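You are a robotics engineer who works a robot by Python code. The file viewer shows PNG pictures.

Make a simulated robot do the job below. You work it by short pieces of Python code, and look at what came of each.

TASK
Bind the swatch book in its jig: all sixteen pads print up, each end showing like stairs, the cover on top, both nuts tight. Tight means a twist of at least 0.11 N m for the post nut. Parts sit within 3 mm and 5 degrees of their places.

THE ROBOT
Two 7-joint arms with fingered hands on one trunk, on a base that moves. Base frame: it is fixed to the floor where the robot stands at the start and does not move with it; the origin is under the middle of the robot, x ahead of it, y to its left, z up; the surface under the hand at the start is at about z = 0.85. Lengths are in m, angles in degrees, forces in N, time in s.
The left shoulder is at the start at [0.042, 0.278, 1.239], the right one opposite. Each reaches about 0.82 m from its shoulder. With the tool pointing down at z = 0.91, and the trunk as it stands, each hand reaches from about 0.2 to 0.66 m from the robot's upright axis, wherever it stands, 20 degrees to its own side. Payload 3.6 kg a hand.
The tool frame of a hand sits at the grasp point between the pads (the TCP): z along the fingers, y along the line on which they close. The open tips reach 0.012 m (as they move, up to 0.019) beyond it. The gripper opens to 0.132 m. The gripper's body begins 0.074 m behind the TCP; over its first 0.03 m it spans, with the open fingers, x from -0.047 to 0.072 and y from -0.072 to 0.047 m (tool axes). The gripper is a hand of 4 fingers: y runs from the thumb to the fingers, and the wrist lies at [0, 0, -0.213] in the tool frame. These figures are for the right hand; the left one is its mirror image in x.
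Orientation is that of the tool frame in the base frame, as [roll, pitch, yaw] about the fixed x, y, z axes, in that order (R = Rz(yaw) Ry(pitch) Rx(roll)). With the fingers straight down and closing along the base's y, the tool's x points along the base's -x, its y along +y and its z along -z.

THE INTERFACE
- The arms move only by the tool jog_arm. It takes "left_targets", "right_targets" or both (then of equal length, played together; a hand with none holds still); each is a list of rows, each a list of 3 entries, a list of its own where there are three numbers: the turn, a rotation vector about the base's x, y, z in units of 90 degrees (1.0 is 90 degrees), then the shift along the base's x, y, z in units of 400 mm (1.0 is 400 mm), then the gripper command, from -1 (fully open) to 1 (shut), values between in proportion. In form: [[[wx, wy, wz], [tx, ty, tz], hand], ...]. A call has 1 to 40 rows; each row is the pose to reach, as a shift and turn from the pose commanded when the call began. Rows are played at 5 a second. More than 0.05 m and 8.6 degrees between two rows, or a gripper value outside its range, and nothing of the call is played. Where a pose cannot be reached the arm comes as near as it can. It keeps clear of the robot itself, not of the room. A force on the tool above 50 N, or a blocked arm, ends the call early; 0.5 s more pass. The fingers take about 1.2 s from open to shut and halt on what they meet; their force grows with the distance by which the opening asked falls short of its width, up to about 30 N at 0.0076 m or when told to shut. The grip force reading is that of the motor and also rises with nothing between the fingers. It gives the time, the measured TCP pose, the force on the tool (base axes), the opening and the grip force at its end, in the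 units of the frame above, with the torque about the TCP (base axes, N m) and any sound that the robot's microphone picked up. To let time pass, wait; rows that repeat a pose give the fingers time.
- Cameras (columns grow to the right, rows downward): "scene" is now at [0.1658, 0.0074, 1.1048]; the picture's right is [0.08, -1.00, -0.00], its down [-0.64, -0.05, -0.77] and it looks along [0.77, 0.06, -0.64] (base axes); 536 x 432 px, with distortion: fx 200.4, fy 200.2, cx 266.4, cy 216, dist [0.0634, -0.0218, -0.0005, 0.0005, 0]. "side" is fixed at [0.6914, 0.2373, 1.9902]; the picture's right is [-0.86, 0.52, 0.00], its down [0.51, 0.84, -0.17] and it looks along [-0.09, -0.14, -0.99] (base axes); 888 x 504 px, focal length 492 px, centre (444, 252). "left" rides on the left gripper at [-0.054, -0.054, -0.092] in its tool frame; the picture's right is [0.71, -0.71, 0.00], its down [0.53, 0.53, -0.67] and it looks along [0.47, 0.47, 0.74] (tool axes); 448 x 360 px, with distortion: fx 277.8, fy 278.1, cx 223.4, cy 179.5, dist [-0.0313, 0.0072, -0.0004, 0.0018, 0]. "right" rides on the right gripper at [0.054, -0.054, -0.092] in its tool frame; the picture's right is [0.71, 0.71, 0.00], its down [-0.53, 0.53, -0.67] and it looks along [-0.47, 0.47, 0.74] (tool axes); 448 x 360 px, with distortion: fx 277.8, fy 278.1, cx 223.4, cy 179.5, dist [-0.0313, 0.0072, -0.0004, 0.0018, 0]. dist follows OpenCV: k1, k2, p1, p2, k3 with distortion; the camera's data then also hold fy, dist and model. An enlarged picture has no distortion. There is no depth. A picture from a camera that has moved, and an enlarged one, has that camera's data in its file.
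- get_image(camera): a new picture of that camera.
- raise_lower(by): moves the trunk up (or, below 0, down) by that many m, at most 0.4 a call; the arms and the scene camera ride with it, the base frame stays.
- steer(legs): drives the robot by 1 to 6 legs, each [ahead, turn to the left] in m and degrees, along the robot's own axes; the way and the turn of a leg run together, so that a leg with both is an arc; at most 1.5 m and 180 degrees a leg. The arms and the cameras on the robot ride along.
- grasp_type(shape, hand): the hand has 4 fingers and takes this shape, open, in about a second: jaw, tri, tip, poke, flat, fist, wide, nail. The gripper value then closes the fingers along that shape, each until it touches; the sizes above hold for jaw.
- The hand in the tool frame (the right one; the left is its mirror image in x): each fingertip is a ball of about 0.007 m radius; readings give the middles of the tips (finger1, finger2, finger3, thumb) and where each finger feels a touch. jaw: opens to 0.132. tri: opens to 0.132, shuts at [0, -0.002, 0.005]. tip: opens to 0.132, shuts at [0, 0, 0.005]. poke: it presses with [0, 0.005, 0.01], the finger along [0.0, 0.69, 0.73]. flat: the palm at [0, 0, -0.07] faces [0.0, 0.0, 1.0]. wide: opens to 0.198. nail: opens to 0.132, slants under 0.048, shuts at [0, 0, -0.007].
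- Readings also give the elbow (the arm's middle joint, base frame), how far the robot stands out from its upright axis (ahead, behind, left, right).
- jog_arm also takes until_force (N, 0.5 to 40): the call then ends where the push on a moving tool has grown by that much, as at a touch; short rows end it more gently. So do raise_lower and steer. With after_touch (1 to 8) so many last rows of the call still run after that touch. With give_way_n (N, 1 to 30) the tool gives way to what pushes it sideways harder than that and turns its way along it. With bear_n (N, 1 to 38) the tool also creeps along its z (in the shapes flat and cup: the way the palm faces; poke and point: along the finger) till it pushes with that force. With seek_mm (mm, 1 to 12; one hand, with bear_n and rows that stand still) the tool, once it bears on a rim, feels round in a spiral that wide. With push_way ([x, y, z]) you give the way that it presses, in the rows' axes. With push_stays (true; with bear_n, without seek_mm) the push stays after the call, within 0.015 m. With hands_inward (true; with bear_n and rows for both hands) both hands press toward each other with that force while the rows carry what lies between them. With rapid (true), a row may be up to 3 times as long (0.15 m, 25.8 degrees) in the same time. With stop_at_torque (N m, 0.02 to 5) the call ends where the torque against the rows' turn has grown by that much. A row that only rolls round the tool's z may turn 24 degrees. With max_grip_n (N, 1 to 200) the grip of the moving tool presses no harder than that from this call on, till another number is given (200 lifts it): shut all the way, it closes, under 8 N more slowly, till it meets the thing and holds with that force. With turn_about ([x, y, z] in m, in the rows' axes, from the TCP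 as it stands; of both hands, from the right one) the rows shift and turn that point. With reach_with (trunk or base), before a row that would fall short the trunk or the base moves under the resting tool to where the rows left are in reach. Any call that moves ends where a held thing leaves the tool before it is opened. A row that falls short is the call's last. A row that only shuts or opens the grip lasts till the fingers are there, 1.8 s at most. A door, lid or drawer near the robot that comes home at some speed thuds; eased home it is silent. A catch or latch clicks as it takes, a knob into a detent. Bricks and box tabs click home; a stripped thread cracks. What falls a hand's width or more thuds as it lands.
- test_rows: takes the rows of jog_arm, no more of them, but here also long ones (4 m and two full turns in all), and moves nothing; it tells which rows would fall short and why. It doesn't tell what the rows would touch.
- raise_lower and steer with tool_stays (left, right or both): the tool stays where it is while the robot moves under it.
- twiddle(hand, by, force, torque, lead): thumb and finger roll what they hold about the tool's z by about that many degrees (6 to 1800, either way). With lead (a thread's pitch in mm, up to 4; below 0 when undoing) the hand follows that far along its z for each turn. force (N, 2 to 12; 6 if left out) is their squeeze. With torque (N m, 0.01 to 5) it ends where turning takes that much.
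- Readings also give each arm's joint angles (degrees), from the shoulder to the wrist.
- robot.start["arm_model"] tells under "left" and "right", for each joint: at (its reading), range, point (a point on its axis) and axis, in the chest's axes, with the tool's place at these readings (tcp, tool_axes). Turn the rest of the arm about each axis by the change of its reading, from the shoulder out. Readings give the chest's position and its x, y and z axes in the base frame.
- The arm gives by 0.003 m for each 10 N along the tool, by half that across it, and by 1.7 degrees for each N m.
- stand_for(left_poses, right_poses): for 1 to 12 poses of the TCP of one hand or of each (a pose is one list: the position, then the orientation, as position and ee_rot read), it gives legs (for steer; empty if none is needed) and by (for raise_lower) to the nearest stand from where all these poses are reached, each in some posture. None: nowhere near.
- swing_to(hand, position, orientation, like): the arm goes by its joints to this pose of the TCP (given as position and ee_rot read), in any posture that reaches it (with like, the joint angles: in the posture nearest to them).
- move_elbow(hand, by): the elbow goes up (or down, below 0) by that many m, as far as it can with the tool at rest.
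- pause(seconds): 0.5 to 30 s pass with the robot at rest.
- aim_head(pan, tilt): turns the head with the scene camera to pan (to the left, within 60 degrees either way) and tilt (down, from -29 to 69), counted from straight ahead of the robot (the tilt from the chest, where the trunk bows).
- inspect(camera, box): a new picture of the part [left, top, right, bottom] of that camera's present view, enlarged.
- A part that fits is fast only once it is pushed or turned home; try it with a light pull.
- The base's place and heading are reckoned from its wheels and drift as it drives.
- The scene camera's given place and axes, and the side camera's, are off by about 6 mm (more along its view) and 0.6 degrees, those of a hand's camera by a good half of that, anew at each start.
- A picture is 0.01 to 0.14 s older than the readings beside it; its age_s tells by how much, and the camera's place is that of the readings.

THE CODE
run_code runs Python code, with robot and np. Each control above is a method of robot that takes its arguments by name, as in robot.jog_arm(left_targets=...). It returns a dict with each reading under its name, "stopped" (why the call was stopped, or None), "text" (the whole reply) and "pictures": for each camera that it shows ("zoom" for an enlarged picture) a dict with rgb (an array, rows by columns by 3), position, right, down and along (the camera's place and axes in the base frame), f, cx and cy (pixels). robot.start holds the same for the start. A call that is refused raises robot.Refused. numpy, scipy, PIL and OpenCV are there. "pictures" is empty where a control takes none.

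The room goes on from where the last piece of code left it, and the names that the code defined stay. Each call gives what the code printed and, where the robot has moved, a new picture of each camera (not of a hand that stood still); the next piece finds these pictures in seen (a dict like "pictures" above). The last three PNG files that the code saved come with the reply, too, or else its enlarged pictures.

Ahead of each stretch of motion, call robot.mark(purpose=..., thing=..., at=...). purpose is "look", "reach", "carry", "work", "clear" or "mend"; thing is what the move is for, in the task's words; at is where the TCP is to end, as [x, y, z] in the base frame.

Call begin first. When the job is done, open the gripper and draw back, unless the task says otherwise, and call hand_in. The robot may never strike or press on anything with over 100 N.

Request:
begin()

```text
The code runs in /workdir/runs/start0.
clock: 0.0
left_position: [0.4898, 0.2988, 1.1366]
left_ee_rot: [179.9, 0.0, -180.0]
left_force: [0.1, 0.4, -0.2]
left_wrist_torque: [0.01, 0.02, 0.0]
left_grip_width: 0.1317
left_gripper_force: 0.1
left_shape: jaw
left_fingertips: [[-0.0735, 0.0005, 0.0049], [0.0001, 0.0732, 0.0049], [0.0725, 0.0012, 0.0058], [-0.0001, -0.0734, 0.0049]]
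left_joint angles: [78.2, 61.6, -52.4, 91.6, -85.9, 106.6, -42.8]
left_elbow: [0.2798, 0.4815, 1.2651]
right_position: [0.3942, -0.1422, 1.0639]
right_ee_rot: [-180.0, 0.0, 180.0]
right_force: [0.6, -0.7, 0.2]
right_wrist_torque: [-0.01, -0.03, -0.01]
right_grip_width: 0.1317
right_gripper_force: 0.1
right_shape: jaw
right_fingertips: [[0.072, -0.0001, 0.0049], [0.0002, 0.0721, 0.0049], [-0.0719, 0.0, 0.0045], [0.0001, -0.0725, 0.0048]]
right_joint angles: [67.2, 39.1, -45.6, 112.9, 83.7, -112.7, -9.2]
right_elbow: [0.3201, -0.4006, 1.1675]
trunk travel left (down, up): [-0.5, 0.176]
robot x, y, heading: [-0.0012, 0.0012, 0.0]
stands out: [0.57, 0.25, 0.552, 0.47]
chest position: [0.0031, 0.0003, 1.2222]
chest axes: [[0.9999, 0.0, -0.011], [0.0, 1.0, 0.0], [0.011, 0.0, 0.9999]]
head pan, tilt: [4.7, 39.8]
at 0 s; pictures: scene, right, left, side
```

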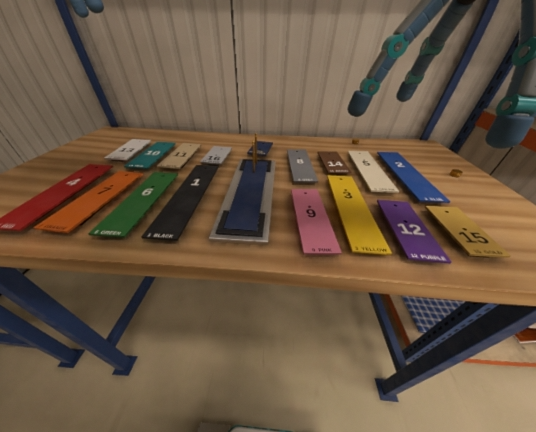

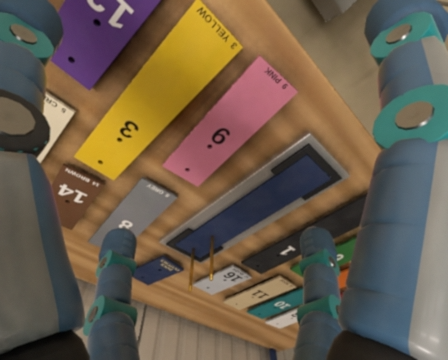

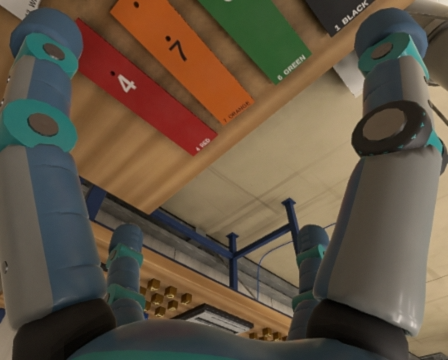

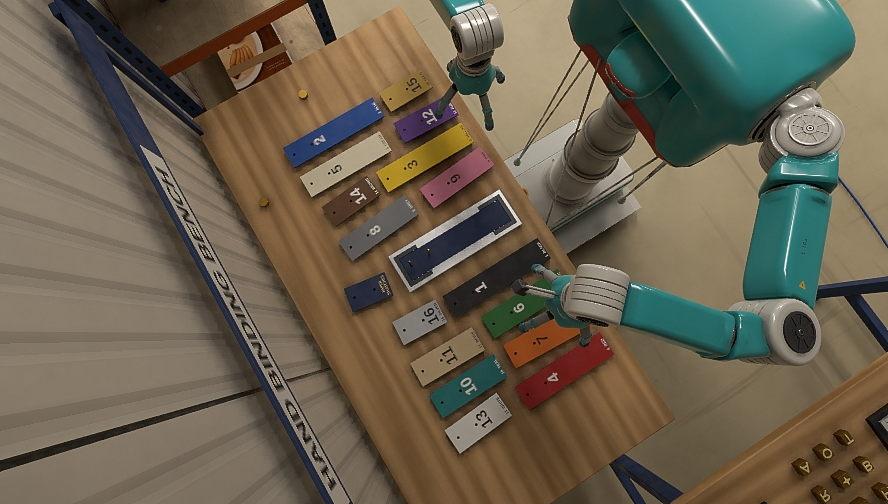

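```python
import numpy as np, json
from PIL import Image
print(robot.start.keys())
for k,v in robot.start['pictures'].items():
    print(k,{a:(b if a!='rgb' else b.shape) for a,b in v.items()})
print(robot.start['arm_model'])
r=robot.inspect(camera='side',box=[330,170,550,330])
print(r['text'])
z=r['pictures']['zoom']; print({a:(b if a!='rgb' else b.shape) for a,b in z.items()})
r=robot.inspect(camera='scene',box=[190,120,310,250])
r=robot.inspect(camera='right',box=[120,120,360,320])
```

```text
dict_keys(['stopped', 'text', 'clock', 'left_position', 'left_ee_rot', 'left_force', 'left_wrist_torque', 'left_grip_width', 'left_gripper_force', 'left_shape', 'left_fingertips', 'left_joint angles', 'left_elbow', 'right_position', 'right_ee_rot', 'right_force', 'right_wrist_torque', 'right_grip_width', 'right_gripper_force', 'right_shape', 'right_fingertips', 'right_joint angles', 'right_elbow', 'trunk travel left (down, up)', 'robot x, y, heading', 'stands out', 'chest position', 'chest axes', 'head pan, tilt', 'pictures', 'arm_model'])
scene {'position': array([0.1658, 0.0074, 1.1048]), 'right': array([ 8.190e-02, -9.966e-01, -1.000e-04]), 'down': array([-0.6382, -0.0524, -0.7681]), 'along': array([ 0.7655,  0.063 , -0.6403]), 'f': 200.4, 'cx': 266.4, 'cy': 216.0, 'fy': 200.2, 'dist': array([ 0.0634, -0.0218, -0.0005,  0.0005,  0.    ]), 'model': 'radial', 'age_s': 0.024, 'rgb': (432, 536, 3)}
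right {'position': array([ 0.3407, -0.1958,  1.1547]), 'right': array([-0.7068,  0.7075,  0.0024]), 'down': array([0.5279, 0.5252, 0.6674]), 'along': array([ 0.4709,  0.4729, -0.7447]), 'f': 277.8, 'cx': 223.4, 'cy': 179.5, 'fy': 278.1, 'dist': array([-0.0313,  0.0072, -0.0004,  0.0018,  0.    ]), 'model': 'radial', 'age_s': 0.051, 'rgb': (360, 448, 3)}
left {'position': array([0.5451, 0.243 , 1.2266]), 'right': array([-0.7081, -0.7061,  0.0021]), 'down': array([-0.5243,  0.5277,  0.6684]), 'along': array([-0.473 ,  0.4722, -0.7438]), 'f': 277.8, 'cx': 223.4, 'cy': 179.5, 'fy': 278.1, 'dist': array([-0.0313,  0.0072, -0.0004,  0.0018,  0.    ]), 'model': 'radial', 'age_s': 0.028, 'rgb': (360, 448, 3)}
side {'position': array([0.6914, 0.2373, 1.9902]), 'right': array([-0.8555,  0.5178,  0.    ]), 'down': array([ 0.5106,  0.8437, -0.1657]), 'along': array([-0.0858, -0.1418, -0.9862]), 'f': 491.9, 'cx': 444.0, 'cy': 252.0, 'age_s': 0.071, 'rgb': (504, 888, 3)}
{'left': {'at': [78.17, 61.62, -52.42, 91.56, -85.95, 106.6, -42.85], 'range': [[-66.0, 170.0], [-23.0, 147.0], [-147.0, 147.0], [2.0, 144.0], [-164.0, 164.0], [-115.0, 115.0], [-172.0, 172.0]], 'point': [[0.0188, 0.2146, 0.0015], [0.0385, 0.2779, 0.0168], [0.1039, 0.3445, 0.0231], [0.276, 0.4801, 0.0465], [0.3566, 0.4356, 0.0757], [0.4836, 0.298, 0.1331], [0.4843, 0.298, 0.0781]], 'axis': [[0.0003, -0.9553, -0.2955], [0.2042, -0.2893, 0.9352], [-0.6988, -0.7121, -0.0677], [0.2563, -0.1609, -0.9531], [-0.6485, 0.7025, -0.293], [0.7331, 0.6801, 0.0082], [-0.0111, 0.0, 0.9999]], 'slides': [False, False, False, False, False, False, False], 'tcp': [0.486, 0.298, -0.0798], 'tool_axes': [[-0.9999, -0.0001, -0.0111], [-0.0001, 1.0, 0.0], [0.0111, 0.0, -0.9999]]}, 'right': {'at': [67.15, 39.08, -45.55, 112.86, 83.74, -112.71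, -9.23], 'range': [[-66.0, 170.0], [-23.0, 147.0], [-147.0, 147.0], [2.0, 144.0], [-164.0, 164.0], [-115.0, 115.0], [-172.0, 172.0]], 'point': [[0.0188, -0.2146, 0.0015], [0.0373, -0.279, 0.0133], [0.1174, -0.3223, -0.0086], [0.3193, -0.4002, -0.0501], [0.3614, -0.3198, -0.017], [0.3896, -0.1415, 0.059], [0.3902, -0.1415, 0.004]], 'axis': [[-0.0003, -0.9553, 0.2955], [-0.3874, -0.2723, -0.8808], [0.8553, -0.4627, -0.2332], [0.0357, -0.3964, 0.9174], [0.144, 0.9104, 0.3877], [0.9869, -0.1608, 0.0109], [0.0111, 0.0001, -0.9999]], 'slides': [False, False, False, False, False, False, False], 'tcp': [0.3919, -0.1415, -0.1539], 'tool_axes': [[-0.9999, 0.0003, -0.0111], [0.0003, 1.0, 0.0001], [0.0111, 0.0001, -0.9999]]}}
3.15 times; it has an f, cx and cy of its own
{'position': array([0.6914, 0.2373, 1.9902]), 'right': array([-0.8555,  0.5178,  0.    ]), 'down': array([ 0.5106,  0.8437, -0.1657]), 'along': array([-0.0858, -0.1418, -0.9862]), 'f': 1549.5, 'cx': 456.6, 'cy': 258.3, 'age_s': 0.071, 'rgb': (504, 888, 3)}
at 0 s; pictures: 002_zoom.png, 003_zoom.png, 004_zoom.png
```

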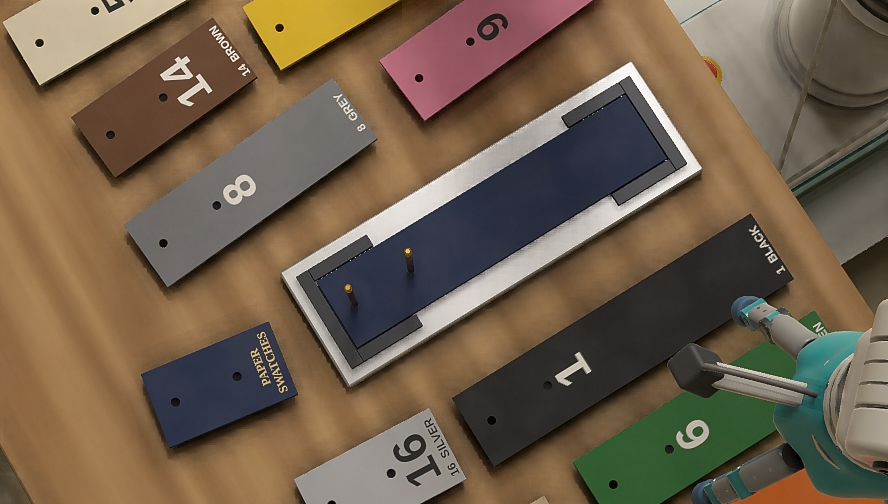

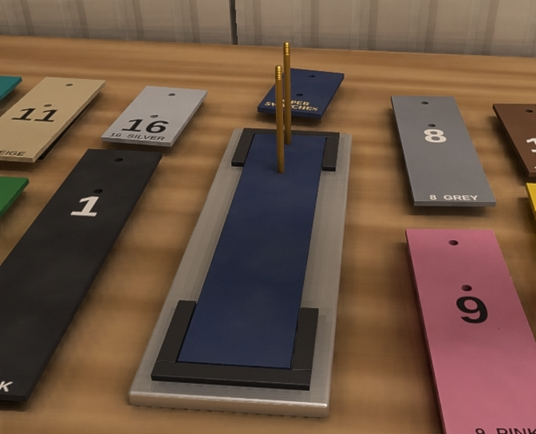

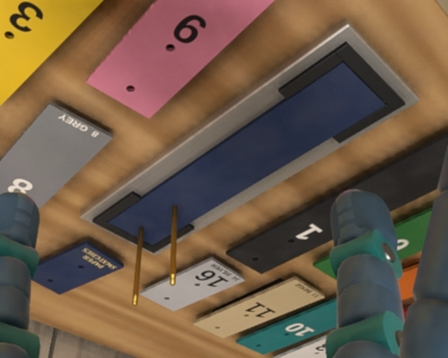

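```python
def zoom(cam,box,name=None):
    r=robot.inspect(camera=cam,box=box)
    z=r['pictures']['zoom']
    return z
z1=zoom('scene',[280,175,370,265])
z2=zoom('scene',[130,160,220,250])
z3=zoom('scene',[410,140,500,212])
```

```text
at 0 s; pictures: 005_zoom.png, 006_zoom.png, 007_zoom.png
```

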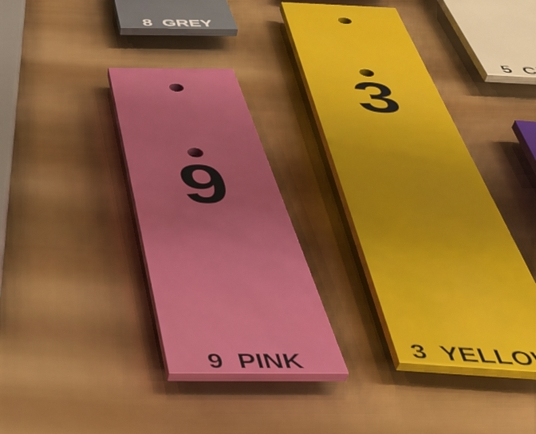

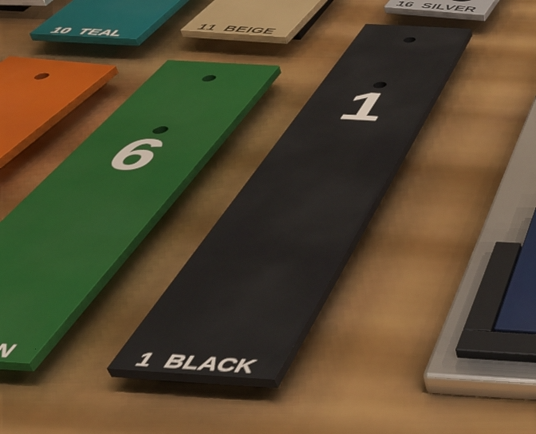

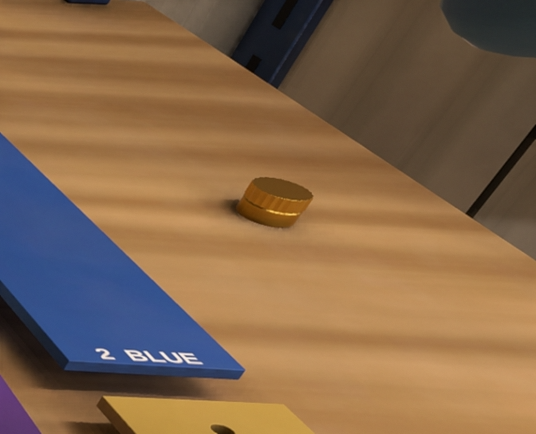

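```python
z1=zoom('side',[230,70,378,154])
z2=zoom('side',[200,160,348,244])
z3=zoom('scene',[222,125,292,185])
```

```text
at 0 s; pictures: 008_zoom.png, 009_zoom.png, 010_zoom.png
```

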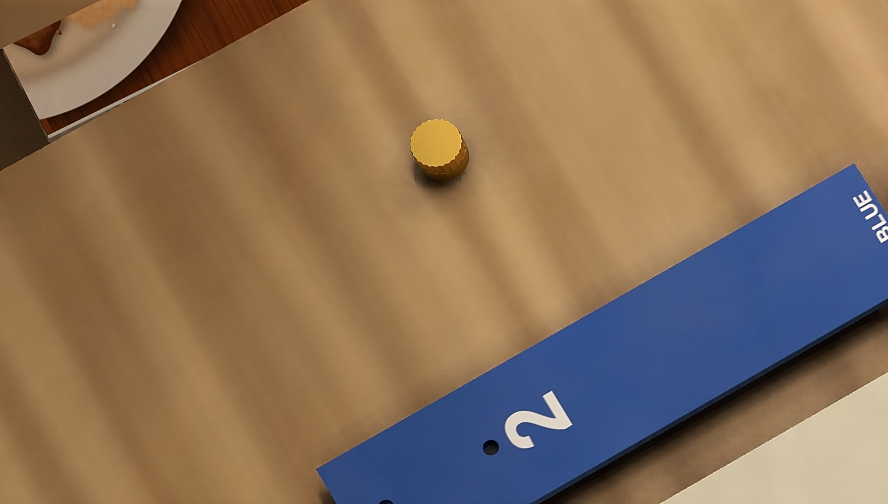

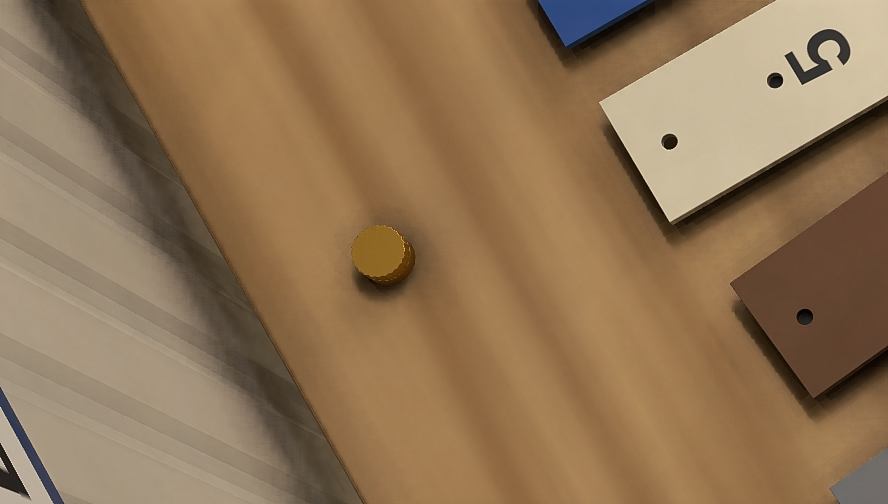

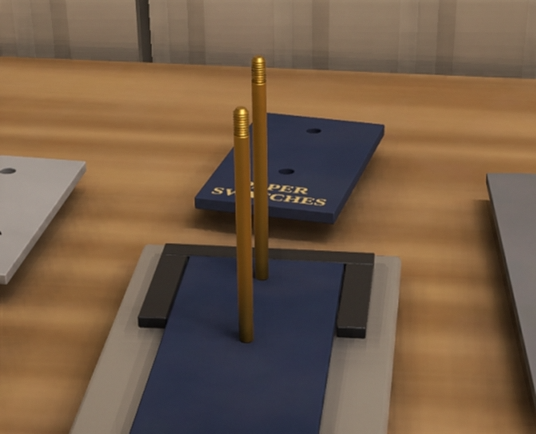

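```python
import time, cv2, os
print(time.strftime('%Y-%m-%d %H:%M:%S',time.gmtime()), os.getcwd())
def cam(p):
    return dict(C=np.array(p['position'],float),R=np.array([p['right'],p['down'],p['along']],float),f=p['f'],cx=p['cx'],cy=p['cy'])
def mosaic(camera,box,S=6.0,f0=None):
    # undistorted high-res picture of that box
    W,H={'side':(888,504),'scene':(536,432),'left':(448,360),'right':(448,360)}[camera]
    w,h=W/S,H/S
    l,t,r,b=box
    nx=max(1,int(np.ceil((r-l-w)/(w*0.85)))+1); ny=max(1,int(np.ceil((b-t-h)/(h*0.85)))+1)
    tiles=[]
    for y in np.linspace(t,b-h,ny):
        for x in np.linspace(l,r-w,nx):
            tiles.append(zoom(camera,[int(round(x)),int(round(y)),int(round(x))+int(w),int(round(y))+int(h)]))
    f=np.median([q['f'] for q in tiles])
    x0=min(-q['cx']/q['f'] for q in tiles); x1=max((W-q['cx'])/q['f'] for q in tiles)
    y0=min(-q['cy']/q['f'] for q in tiles); y1=max((H-q['cy'])/q['f'] for q in tiles)
    cx=-x0*f; cy=-y0*f; WW=int((x1-x0)*f); HH=int((y1-y0)*f)
    out=np.zeros((HH,WW,3),np.float32); wt=np.zeros((HH,WW),np.float32)
    for q in tiles:
        s=f/q['f']; M=np.array([[s,0,cx-s*q['cx']],[0,s,cy-s*q['cy']]])
        yy,xx=np.mgrid[0:H,0:W]
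        m=np.minimum(np.minimum(xx,W-1-xx),np.minimum(yy,H-1-yy)).clip(0,30).astype(np.float32)
        out+=cv2.warpAffine(q['rgb'].astype(np.float32)*m[...,None],M,(WW,HH)); wt+=cv2.warpAffine(m,M,(WW,HH))
    out=(out/np.maximum(wt,1e-3)[...,None]).clip(0,255).astype(np.uint8)
    d=dict(tiles[0]); d.update(rgb=out,f=f,cx=cx,cy=cy)
    return d
t=time.time()
Mside=mosaic('side',[240,50,640,470])
print(Mside['rgb'].shape,Mside['f'],Mside['cx'],Mside['cy'],time.time()-t)
Mscene=mosaic('scene',[0,120,536,275])
print(Mscene['rgb'].shape,Mscene['f'],Mscene['cx'],Mscene['cy'],time.time()-t)
Image.fromarray(Mside['rgb']).save('mside.png'); Image.fromarray(Mscene['rgb']).save('mscene.png')
```

```text
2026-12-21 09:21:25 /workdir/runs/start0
(2520, 2400, 3) 2951.5 1224.0 1212.0 22.15837049484253
Traceback (most recent call last):
  File "code4", line 32, in <module>
    Mscene=mosaic('scene',[0,120,536,275])
  File "code4", line 25, in mosaic
    out+=cv2.warpAffine(q['rgb'].astype(np.float32)*m[...,None],M,(WW,HH)); wt+=cv2.warpAffine(m,M,(WW,HH))
                        ~~~~~~~~~~~~~~~~~~~~~~~~~~~^~~~~~~~~~~~
ValueError: operands could not be broadcast together with shapes (434,536,3) (432,536,1)
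at 0 s; pictures: 053_zoom.png, 054_zoom.png, 055_zoom.png
```

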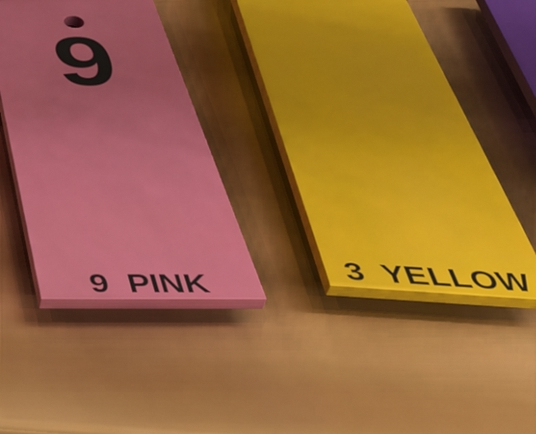

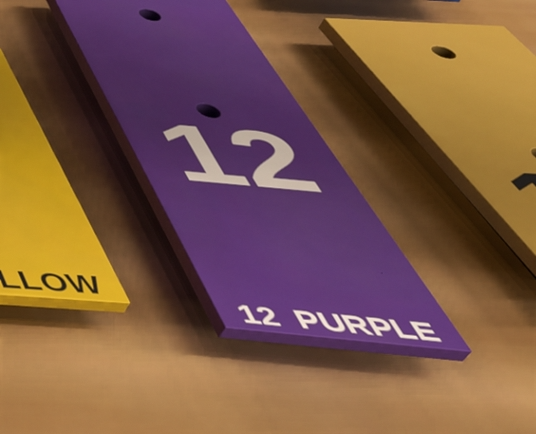

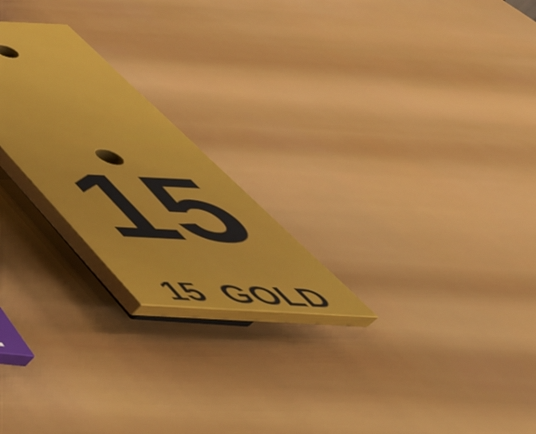

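```python
def mosaic(camera,box,S=6.0):
    W,H={'side':(888,504),'scene':(536,432),'left':(448,360),'right':(448,360)}[camera]
    w,h=W/S,H/S
    l,t,r,b=box
    nx=max(1,int(np.ceil((r-l-w)/(w*0.8)))+1); ny=max(1,int(np.ceil((b-t-h)/(h*0.8)))+1)
    tiles=[]
    for y in np.linspace(t,b-h,ny):
        for x in np.linspace(l,r-w,nx):
            tiles.append(zoom(camera,[int(x),int(y),int(x)+int(w),int(y)+int(h)]))
    f=np.median([q['f'] for q in tiles])
    x0=min(-q['cx']/q['f'] for q in tiles); x1=max((q['rgb'].shape[1]-q['cx'])/q['f'] for q in tiles)
    y0=min(-q['cy']/q['f'] for q in tiles); y1=max((q['rgb'].shape[0]-q['cy'])/q['f'] for q in tiles)
    cx=-x0*f; cy=-y0*f; WW=int((x1-x0)*f); HH=int((y1-y0)*f)
    out=np.zeros((HH,WW,3),np.float32); wt=np.zeros((HH,WW),np.float32)
    for q in tiles:
        h_,w_=q['rgb'].shape[:2]
        s=f/q['f']; M=np.array([[s,0,cx-s*q['cx']],[0,s,cy-s*q['cy']]])
        yy,xx=np.mgrid[0:h_,0:w_]
        m=np.minimum(np.minimum(xx,w_-1-xx),np.minimum(yy,h_-1-yy)).clip(0,30).astype(np.float32)
        out+=cv2.warpAffine(q['rgb'].astype(np.float32)*m[...,None],M,(WW,HH)); wt+=cv2.warpAffine(m,M,(WW,HH))
    out=(out/np.maximum(wt,1e-3)[...,None]).clip(0,255).astype(np.uint8)
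    d=dict(tiles[0]); d.update(rgb=out,f=f,cx=cx,cy=cy)
    return d
t=time.time()
Mscene=mosaic('scene',[0,120,536,275])
print(Mscene['rgb'].shape,Mscene['f'],Mscene['cx'],Mscene['cy'],time.time()-t)
Mright=mosaic('right',[40,0,380,340],S=4)
print(Mright['rgb'].shape,Mright['f'],Mright['cx'],Mright['cy'],time.time()-t)
Image.fromarray(Mside['rgb']).save('mside.png'); Image.fromarray(Mscene['rgb']).save('mscene.png'); Image.fromarray(Mright['rgb']).save('mright.png')
```

```text
(941, 3148, 3) 1226.95 1570.126697086135 581.9358147569302 14.656351089477539
(1358, 1361, 3) 1085.25 737.266672946496 717.332257912585 24.116058349609375
at 0 s; pictures: mright.png
```

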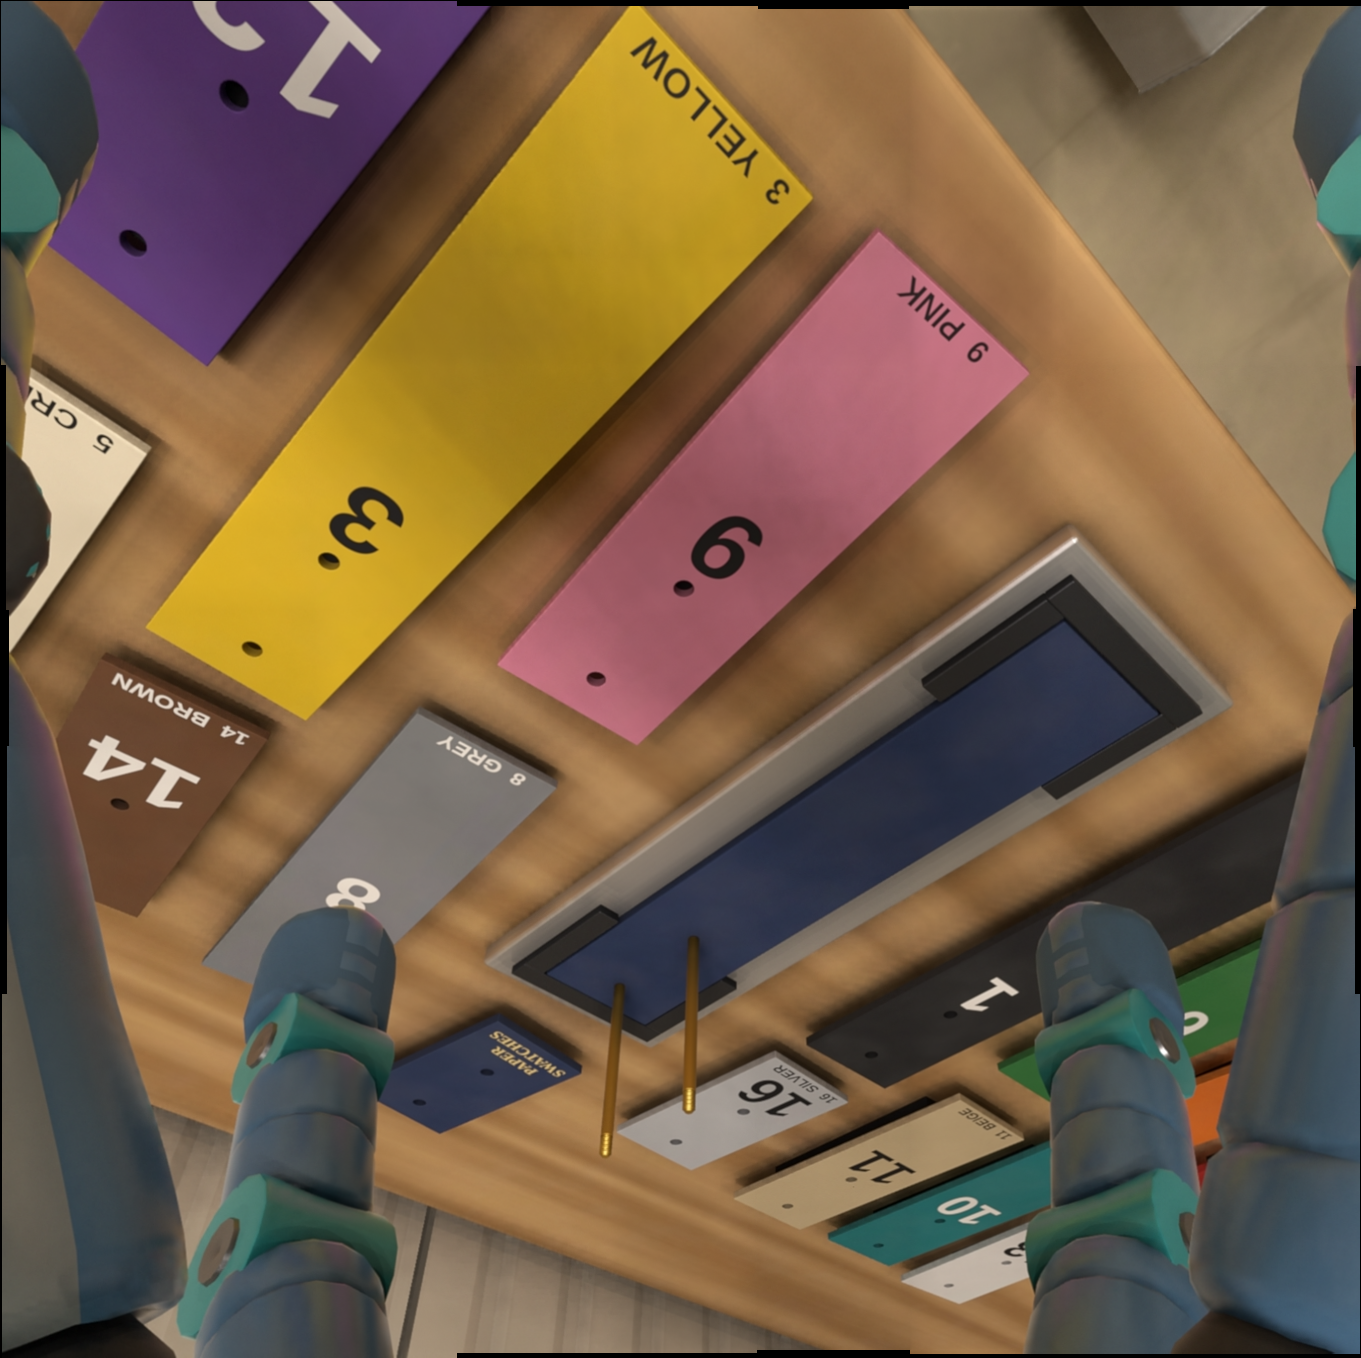

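```python
Mleft=mosaic('left',[60,0,400,180],S=4)
def proj(c,P):
    P=np.asarray(P,float); q=(P-c['C'])@c['R'].T
    return np.stack([c['cx']+c['f']*q[...,0]/q[...,2],c['cy']+c['f']*q[...,1]/q[...,2]],-1)
def ray(c,uv):
    uv=np.asarray(uv,float)
    d=np.stack([(uv[...,0]-c['cx'])/c['f'],(uv[...,1]-c['cy'])/c['f'],np.ones(uv.shape[:-1])],-1)@c['R']
    return d/np.linalg.norm(d,axis=-1,keepdims=True)
def onz(c,uv,z):
    d=ray(c,uv); return c['C']+d*((z-c['C'][2])/d[...,2])[...,None]
def rect(c,img,z,x0,x1,y0,y1,res):
    # top view: up = +x, left = +y
    xs=np.arange(x1,x0,-res); ys=np.arange(y1,y0,-res)
    X,Y=np.meshgrid(xs,ys,indexing='ij')
    uv=proj(c,np.stack([X,Y,np.full_like(X,z)],-1)).astype(np.float32)
    return cv2.remap(img,uv[...,0],uv[...,1],cv2.INTER_LINEAR)
cs,cc,cr,cl=cam(Mside),cam(Mscene),cam(Mright),cam(Mleft)
a=rect(cs,Mside['rgb'],0.86,0.25,0.85,-0.5,0.5,0.0006)
Image.fromarray(a).save('a.png')
b=rect(cc,Mscene['rgb'],0.86,0.25,0.85,-0.5,0.5,0.0006)
Image.fromarray(b).save('b.png')
Image.fromarray(Mleft['rgb']).save('mleft.png')
```

```text
at 0 s; pictures: a.png, b.png, mleft.png
```

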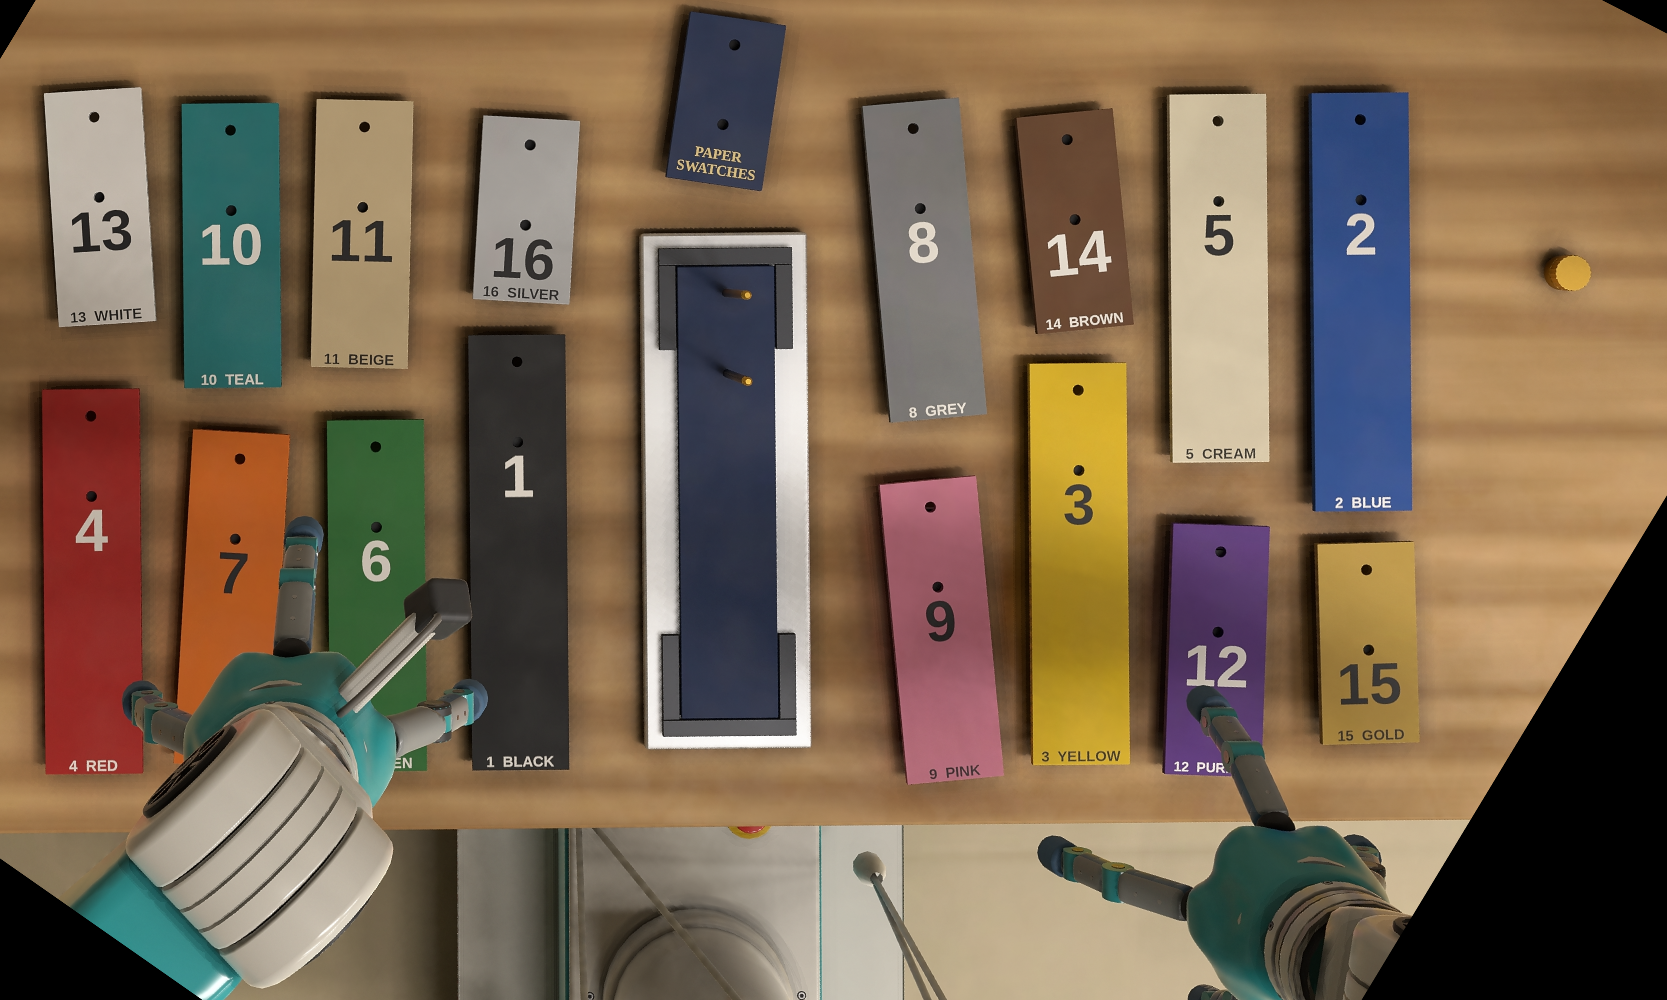

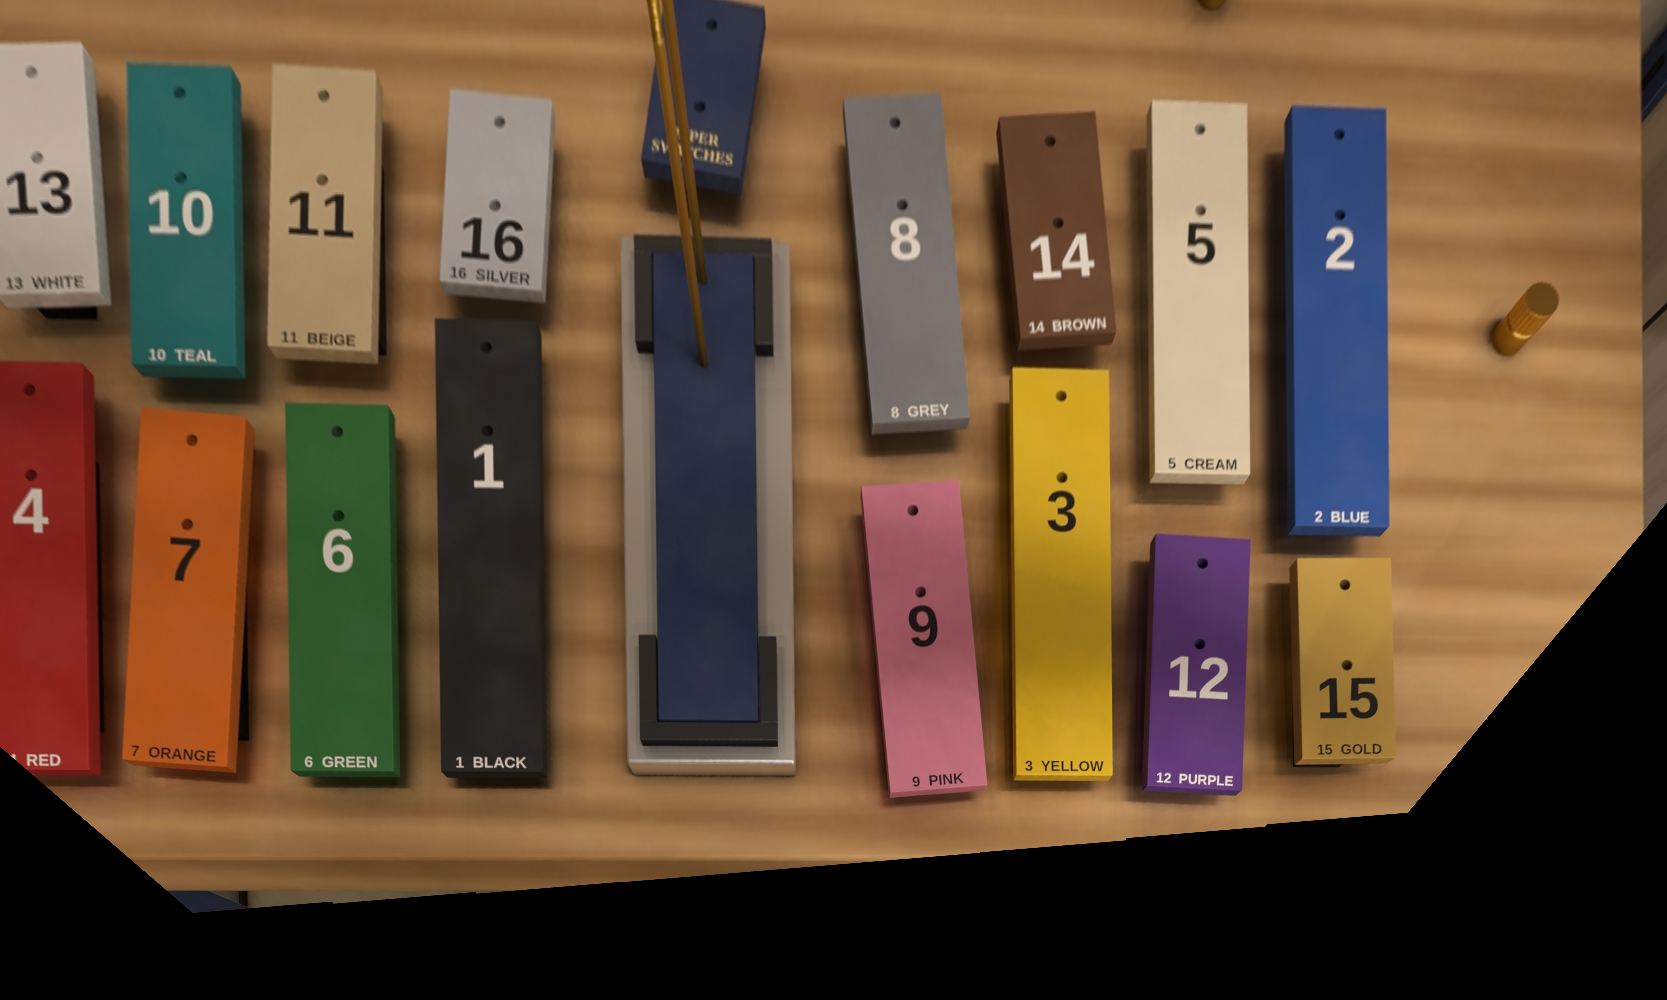

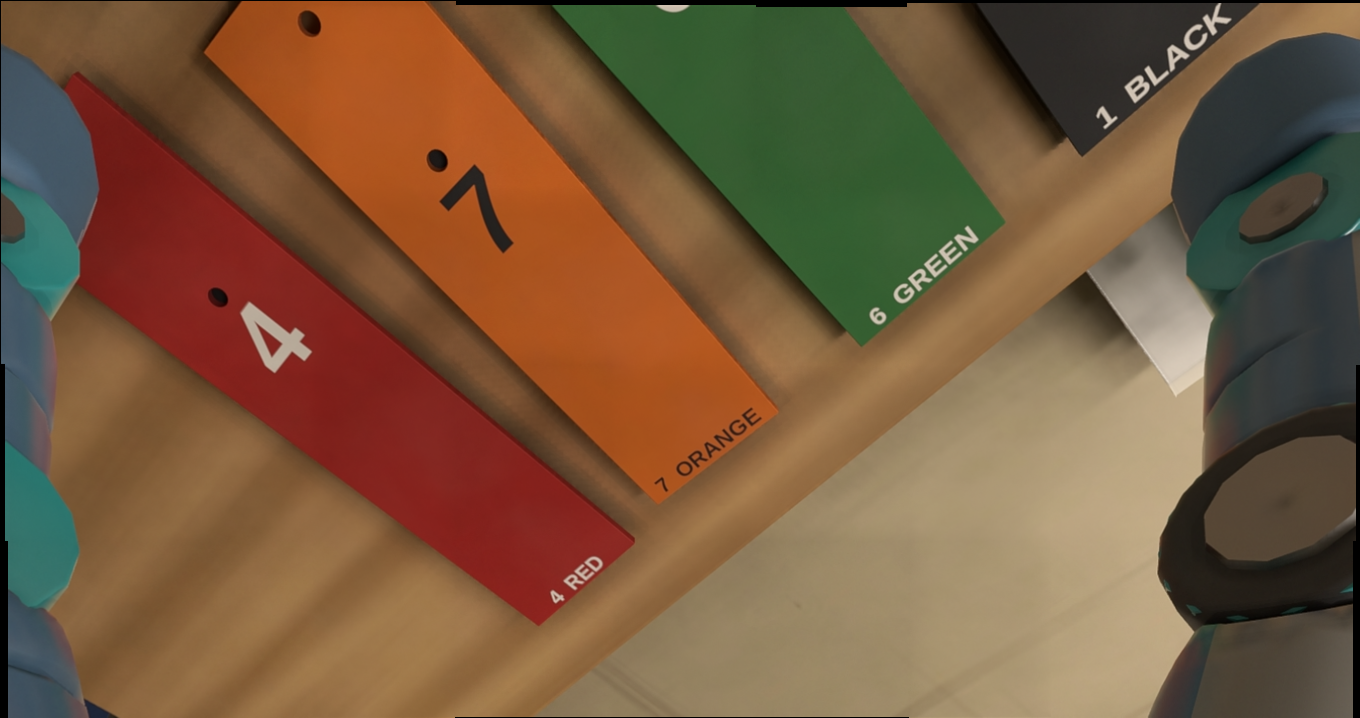

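```python
from scipy.optimize import least_squares
from scipy.spatial.transform import Rotation as Rot
from scipy import ndimage as ndi
def px2xy(u,v): return np.array([0.85-v*0.0006,0.5-u*0.0006,0.86])
Hs={13:[(94,117),(99,197)],10:[(230,130),(231,210)],11:[(364,127),(362,207)],16:[(530,145),(525,225)],17:[(734,45),(722,124)],
8:[(913,128),(920,208)],14:[(1067,140),(1075,219)],5:[(1218,121),(1218,201)],2:[(1360,119),(1361,200)],
4:[(90,416),(91,496)],7:[(240,459),(235,539)],6:[(375,447),(376,527)],1:[(517,362),(517,442)],9:[(930,507),(937,587)],3:[(1078,390),(1078,470)],12:[(1220,551),(1218,632)],15:[(1366,570),(1368,650)]}
Hc={13:[(31,72),(37,157)],10:[(179,92),(180,177)],11:[(323,95),(322,180)],16:[(499,122),(495,205)],17:[(711,24),(699,106)],
8:[(894,122),(902,204)],14:[(1050,141),(1058,222)],5:[(1200,129),(1200,210)],2:[(1339,134),(1340,215)],
4:[(29,389),(31,474)],7:[(191,440),(187,524)],6:[(337,431),(338,516)],1:[(486,347),(487,431)],9:[(912,510),(920,592)],3:[(1061,396),(1062,477)],12:[(1202,563),(1199,644)],15:[(1344,585),(1346,665)]}
Hr={12:[(133,243),(234,95)],3:[(252,649),(328,561)],9:[(596,679),(684,588)],14:[None,(119,804)],17:[(419,1102),(487,1072)],16:[(676,1141),(743,1111)],1:[(871,1055),(950,1014)],11:[(787,1206),(851,1179)],10:[(878,1245),(939,1220)],13:[(949,1285),(1006,1262)]}
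Hl={7:[(309,23),(437,160)],4:[None,(218,297)]}
def patch(c,img,P,half=0.007,res=0.0001,Rz=np.eye(3)):
    g=np.arange(-half,half+res/2,res)
    X,Y=np.meshgrid(-g,-g,indexing='ij')
    W=P+np.stack([X,Y,0*X],-1)@Rz.T
    uv=proj(c,W).astype(np.float32)
    return cv2.remap(img,uv[...,0],uv[...,1],cv2.INTER_CUBIC),W
def fit_hole(c,img,P,r0=0.0032,Rz=np.eye(3),search=0.0015,dbg=None):
    # circle fit to the hole's rim in the plane of the pad's top; edge = where the colour leaves the pad's colour, from outside
    res=0.0001; pa,W=patch(c,img,P,0.007,res,Rz); pa=cv2.GaussianBlur(pa.astype(np.float32),(0,0),1.0)
    n=pa.shape[0]; m=(n-1)/2
    gy,gx=np.gradient(pa,axis=(0,1))
    th=np.linspace(0,2*np.pi,72,endpoint=False)
    G=np.sqrt((gx**2+gy**2).sum(-1)); G=np.sqrt(G)
    best=None; s=int(search/res)
    o=np.arange(-s,s+1); OX,OY=np.meshgrid(o,o)
    xs=m+OX[...,None]+r0/res*np.cos(th); ys=m+OY[...,None]+r0/res*np.sin(th)
    sc=ndi.map_coordinates(G,[ys,xs],order=1).mean(-1)
    i=np.unravel_index(sc.argmax(),sc.shape); cx,cy,r=m+OX[i],m+OY[i],r0/res
    for it in range(3):
        rr=np.arange(r-6,r+6.01,0.25)
        xs=cx+rr[None]*np.cos(th)[:,None]; ys=cy+rr[None]*np.sin(th)[:,None]
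        pr=np.stack([ndi.map_coordinates(pa[...,k],[ys,xs],order=1) for k in range(3)],-1)
        g=np.linalg.norm(np.gradient(pr,axis=1),axis=-1)
        g2=np.clip(g-0.6*g.max(1,keepdims=True),0,None)+1e-9
        re=(g2*rr).sum(1)/g2.sum(1)
        px=cx+re*np.cos(th); py=cy+re*np.sin(th)
        sol=least_squares(lambda p:np.r_[np.hypot(px-p[0],py-p[1])-p[2]],[cx,cy,r],loss='cauchy',f_scale=0.7)
        cx,cy,r=sol.x
    Pw=P+Rz@np.array([-(cy-m)*res,-(cx-m)*res,0])
    if dbg is not None:
        d=pa.clip(0,255).astype(np.uint8).copy(); cv2.circle(d,(int(cx*16),int(cy*16)),int(r*16),(0,255,255),1,cv2.LINE_AA,4); dbg.append(d)
    return Pw,r*res,np.median(np.abs(sol.fun))*res
def sheet(lst,n,name):
    h,w=lst[0].shape[:2]; rows=(len(lst)+n-1)//n
    S=np.zeros((rows*h,n*w,3),np.uint8)
    for i,d in enumerate(lst): S[i//n*h:i//n*h+h,i%n*w:i%n*w+w]=d
    Image.fromarray(S).save(name)
obs=[]; dbg=[]
for nm,c,M,H in [('side',cs,Mside,Hs),('scene',cc,Mscene,Hc),('right',cr,Mright,Hr),('left',cl,Mleft,Hl)]:
    rs=[]
    for k,hh in H.items():
        for j,h in enumerate(hh):
            if h is None: continue
            P=px2xy(*h) if nm in('side','scene') else onz(c,h,0.86)
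            Pw,r,e=fit_hole(c,M['rgb'],P,dbg=dbg); rs.append(r)
            obs.append((nm,k,j,proj(c,Pw),e))
    print(nm,np.round(np.median(rs)*1e3,2))
sheet(dbg,12,'a.png')
```

```text
side 3.26
scene 3.26
right 3.3
left 3.24
at 0 s; pictures: a.png
```

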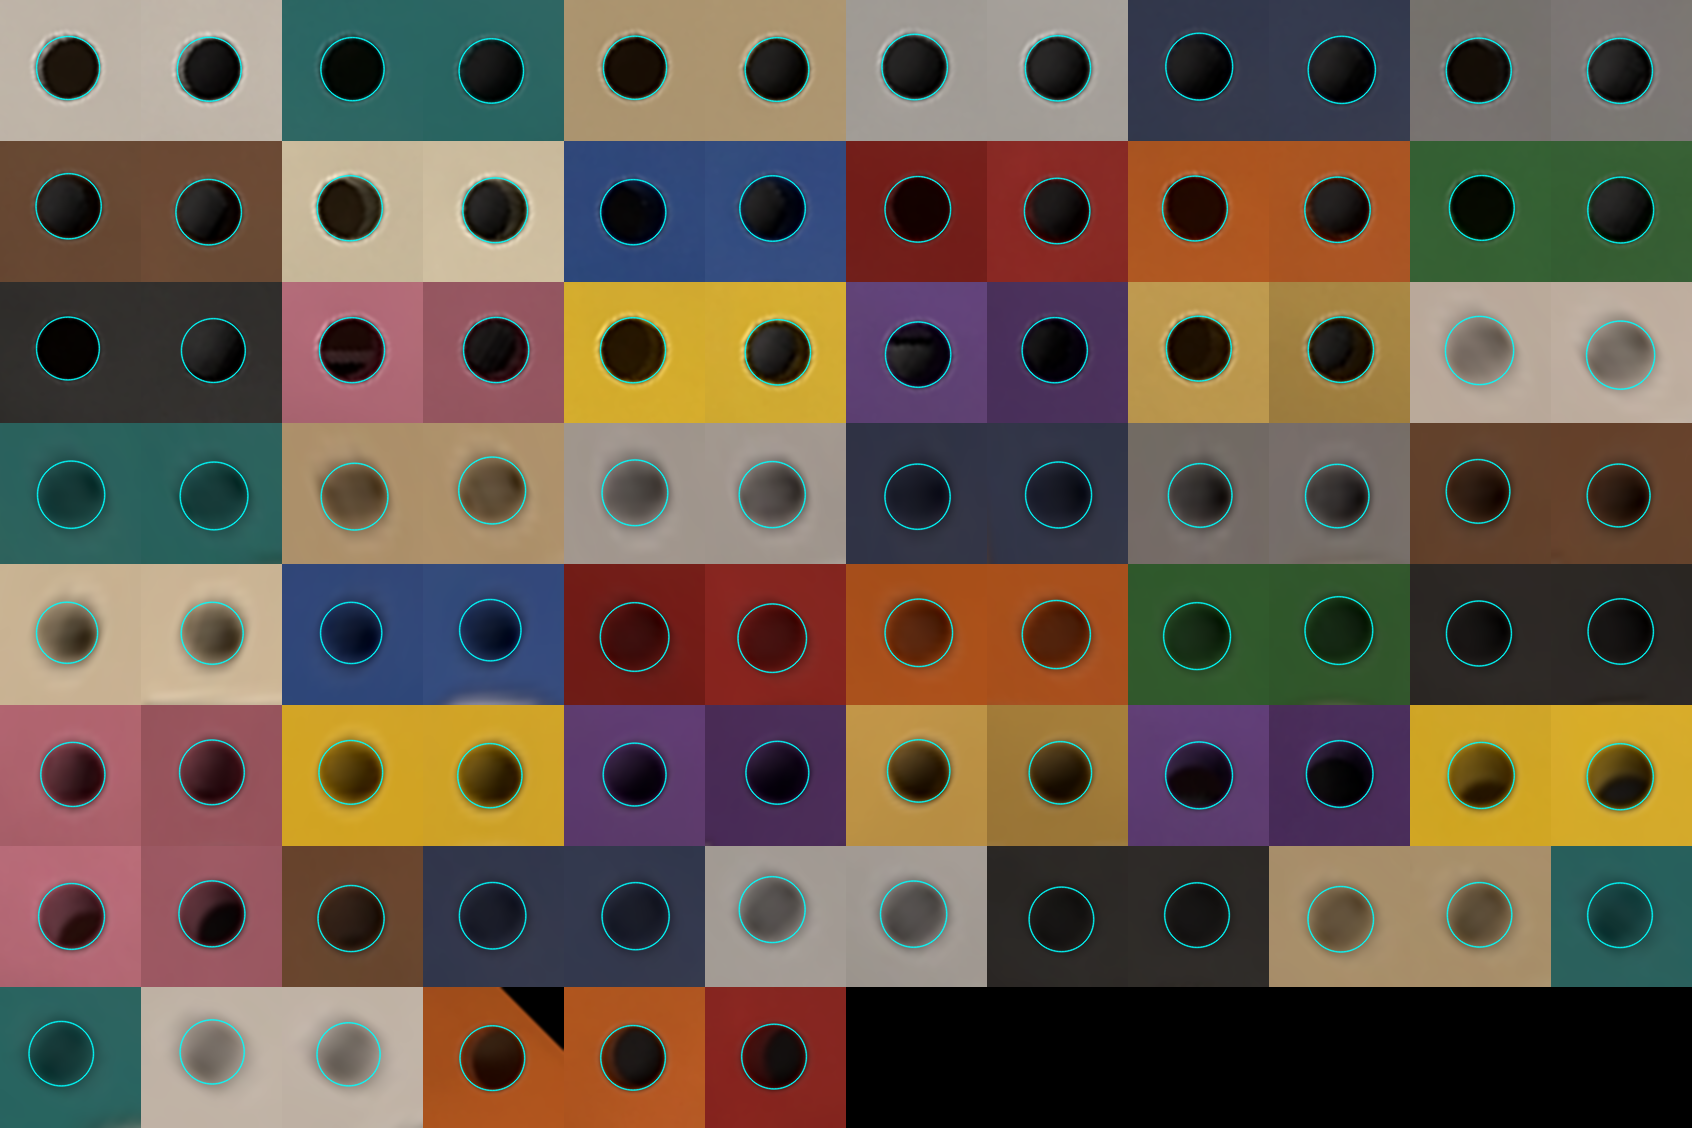

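```python
def adj(c,p):
    d=dict(c); d['C']=c['C']+p[:3]; d['R']=c['R']@Rot.from_rotvec(p[3:6]).as_matrix().T; return d
cams0={'side':cs,'scene':cc,'right':cr,'left':cl}; names=list(cams0)
ids=sorted(Hs)
def holes_of(p,d):
    u=np.array([np.cos(p[3]),np.sin(p[3]),0]); return [p[:3],p[:3]-d*u]
x0=[np.zeros(24),[0.048]]
for k in ids:
    a,b=px2xy(*Hs[k][0]),px2xy(*Hs[k][1]); x0.append(np.r_[a,np.arctan2(a[1]-b[1],a[0]-b[0])])
x0=np.concatenate(x0)
extra=[('left',4,(539,625),'tl'),('left',4,(634,543),'tr'),('left',7,(657,503),'tl'),('left',7,(778,411),'tr'),('left',6,(862,346),'tl'),('left',6,(1005,222),'tr'),('left',1,(1082,156),'tl')]
def res(x,show=False):
    cm={n:adj(cams0[n],x[6*i:6*i+6]) for i,n in enumerate(names)}
    d=x[24]; P={k:x[25+4*i:29+4*i] for i,k in enumerate(ids)}
    r=[]
    for nm,k,j,uv,e in obs:
        r+=list((proj(cm[nm],holes_of(P[k],d)[j])-uv)/0.4)
    if show: print('rms px',np.sqrt(np.mean(np.square(r)))*0.4)
    for i,n in enumerate(names):
        s=1 if n in('side','scene') else 0.55
        r+=list(x[6*i:6*i+3]/(0.004*s))+list(x[6*i+3:6*i+6]/np.radians(0.4*s))
    zs=np.array([P[k][2] for k in ids if k!=17]); 
    # same height for all pads (level table)
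    r+=list((zs-zs.mean())/0.0004)
    return np.array(r)
sol=least_squares(res,x0,x_scale=0.001,loss='soft_l1'); x=sol.x; res(x,True)
for i,n in enumerate(names): print(n,np.round(x[6*i:6*i+3]*1e3,1),np.round(np.degrees(x[6*i+3:6*i+6]),2))
print('d',x[24])
PAD={k:x[25+4*i:29+4*i].copy() for i,k in enumerate(ids)}
for k in ids: print(k,np.round(PAD[k][:3],4),np.round(np.degrees(PAD[k][3]),2))
CM={n:adj(cams0[n],x[6*i:6*i+6]) for i,n in enumerate(names)}
cov=np.linalg.inv(sol.jac.T@sol.jac); print(np.round(np.sqrt(np.diag(cov))[24:29]*1e3,2))
```

```text
rms px 0.05139091513160912
side [-2.3 -0.5  5. ] [-0.04  0.06 -0.28]
scene [ 2.3 -5.4 -0.6] [-1.07  0.15 -0.38]
right [ 0.5  2.7 -8.2] [ 0.12  0.25 -0.03]
left [-0.5 -0.6  1.8] [0.08 0.02 0.14]
d 0.04832494433998938
1 [0.6293 0.1891 0.8626] 0.26
2 [ 0.7725 -0.3189  0.8624] 0.28
3 [ 0.6107 -0.1484  0.8625] 0.25
4 [0.598  0.4456 0.8624] 0.29
5 [ 0.7721 -0.2333  0.8624] 0.26
6 [0.5786 0.2743 0.8625] 0.2
7 [0.5717 0.356  0.8624] -3.66
8 [ 0.7685 -0.0498  0.8625] 4.78
9 [ 0.5407 -0.0592  0.8625] 5.09
10 [0.7694 0.3607 0.8624] 0.19
11 [0.771  0.2801 0.8625] -1.57
12 [ 0.5129 -0.2338  0.8624] -2.21
13 [0.7777 0.4426 0.8624] 3.25
14 [ 0.7613 -0.1425  0.8625] 5.37
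15 [ 0.5017 -0.3214  0.8625] 1.41
16 [0.7597 0.1805 0.8624] -3.6
17 [0.8192 0.0574 0.8632] -8.68
[0.3  2.04 2.   3.4  4.02]
at 0 s; pictures: none, as the robot has not moved
```

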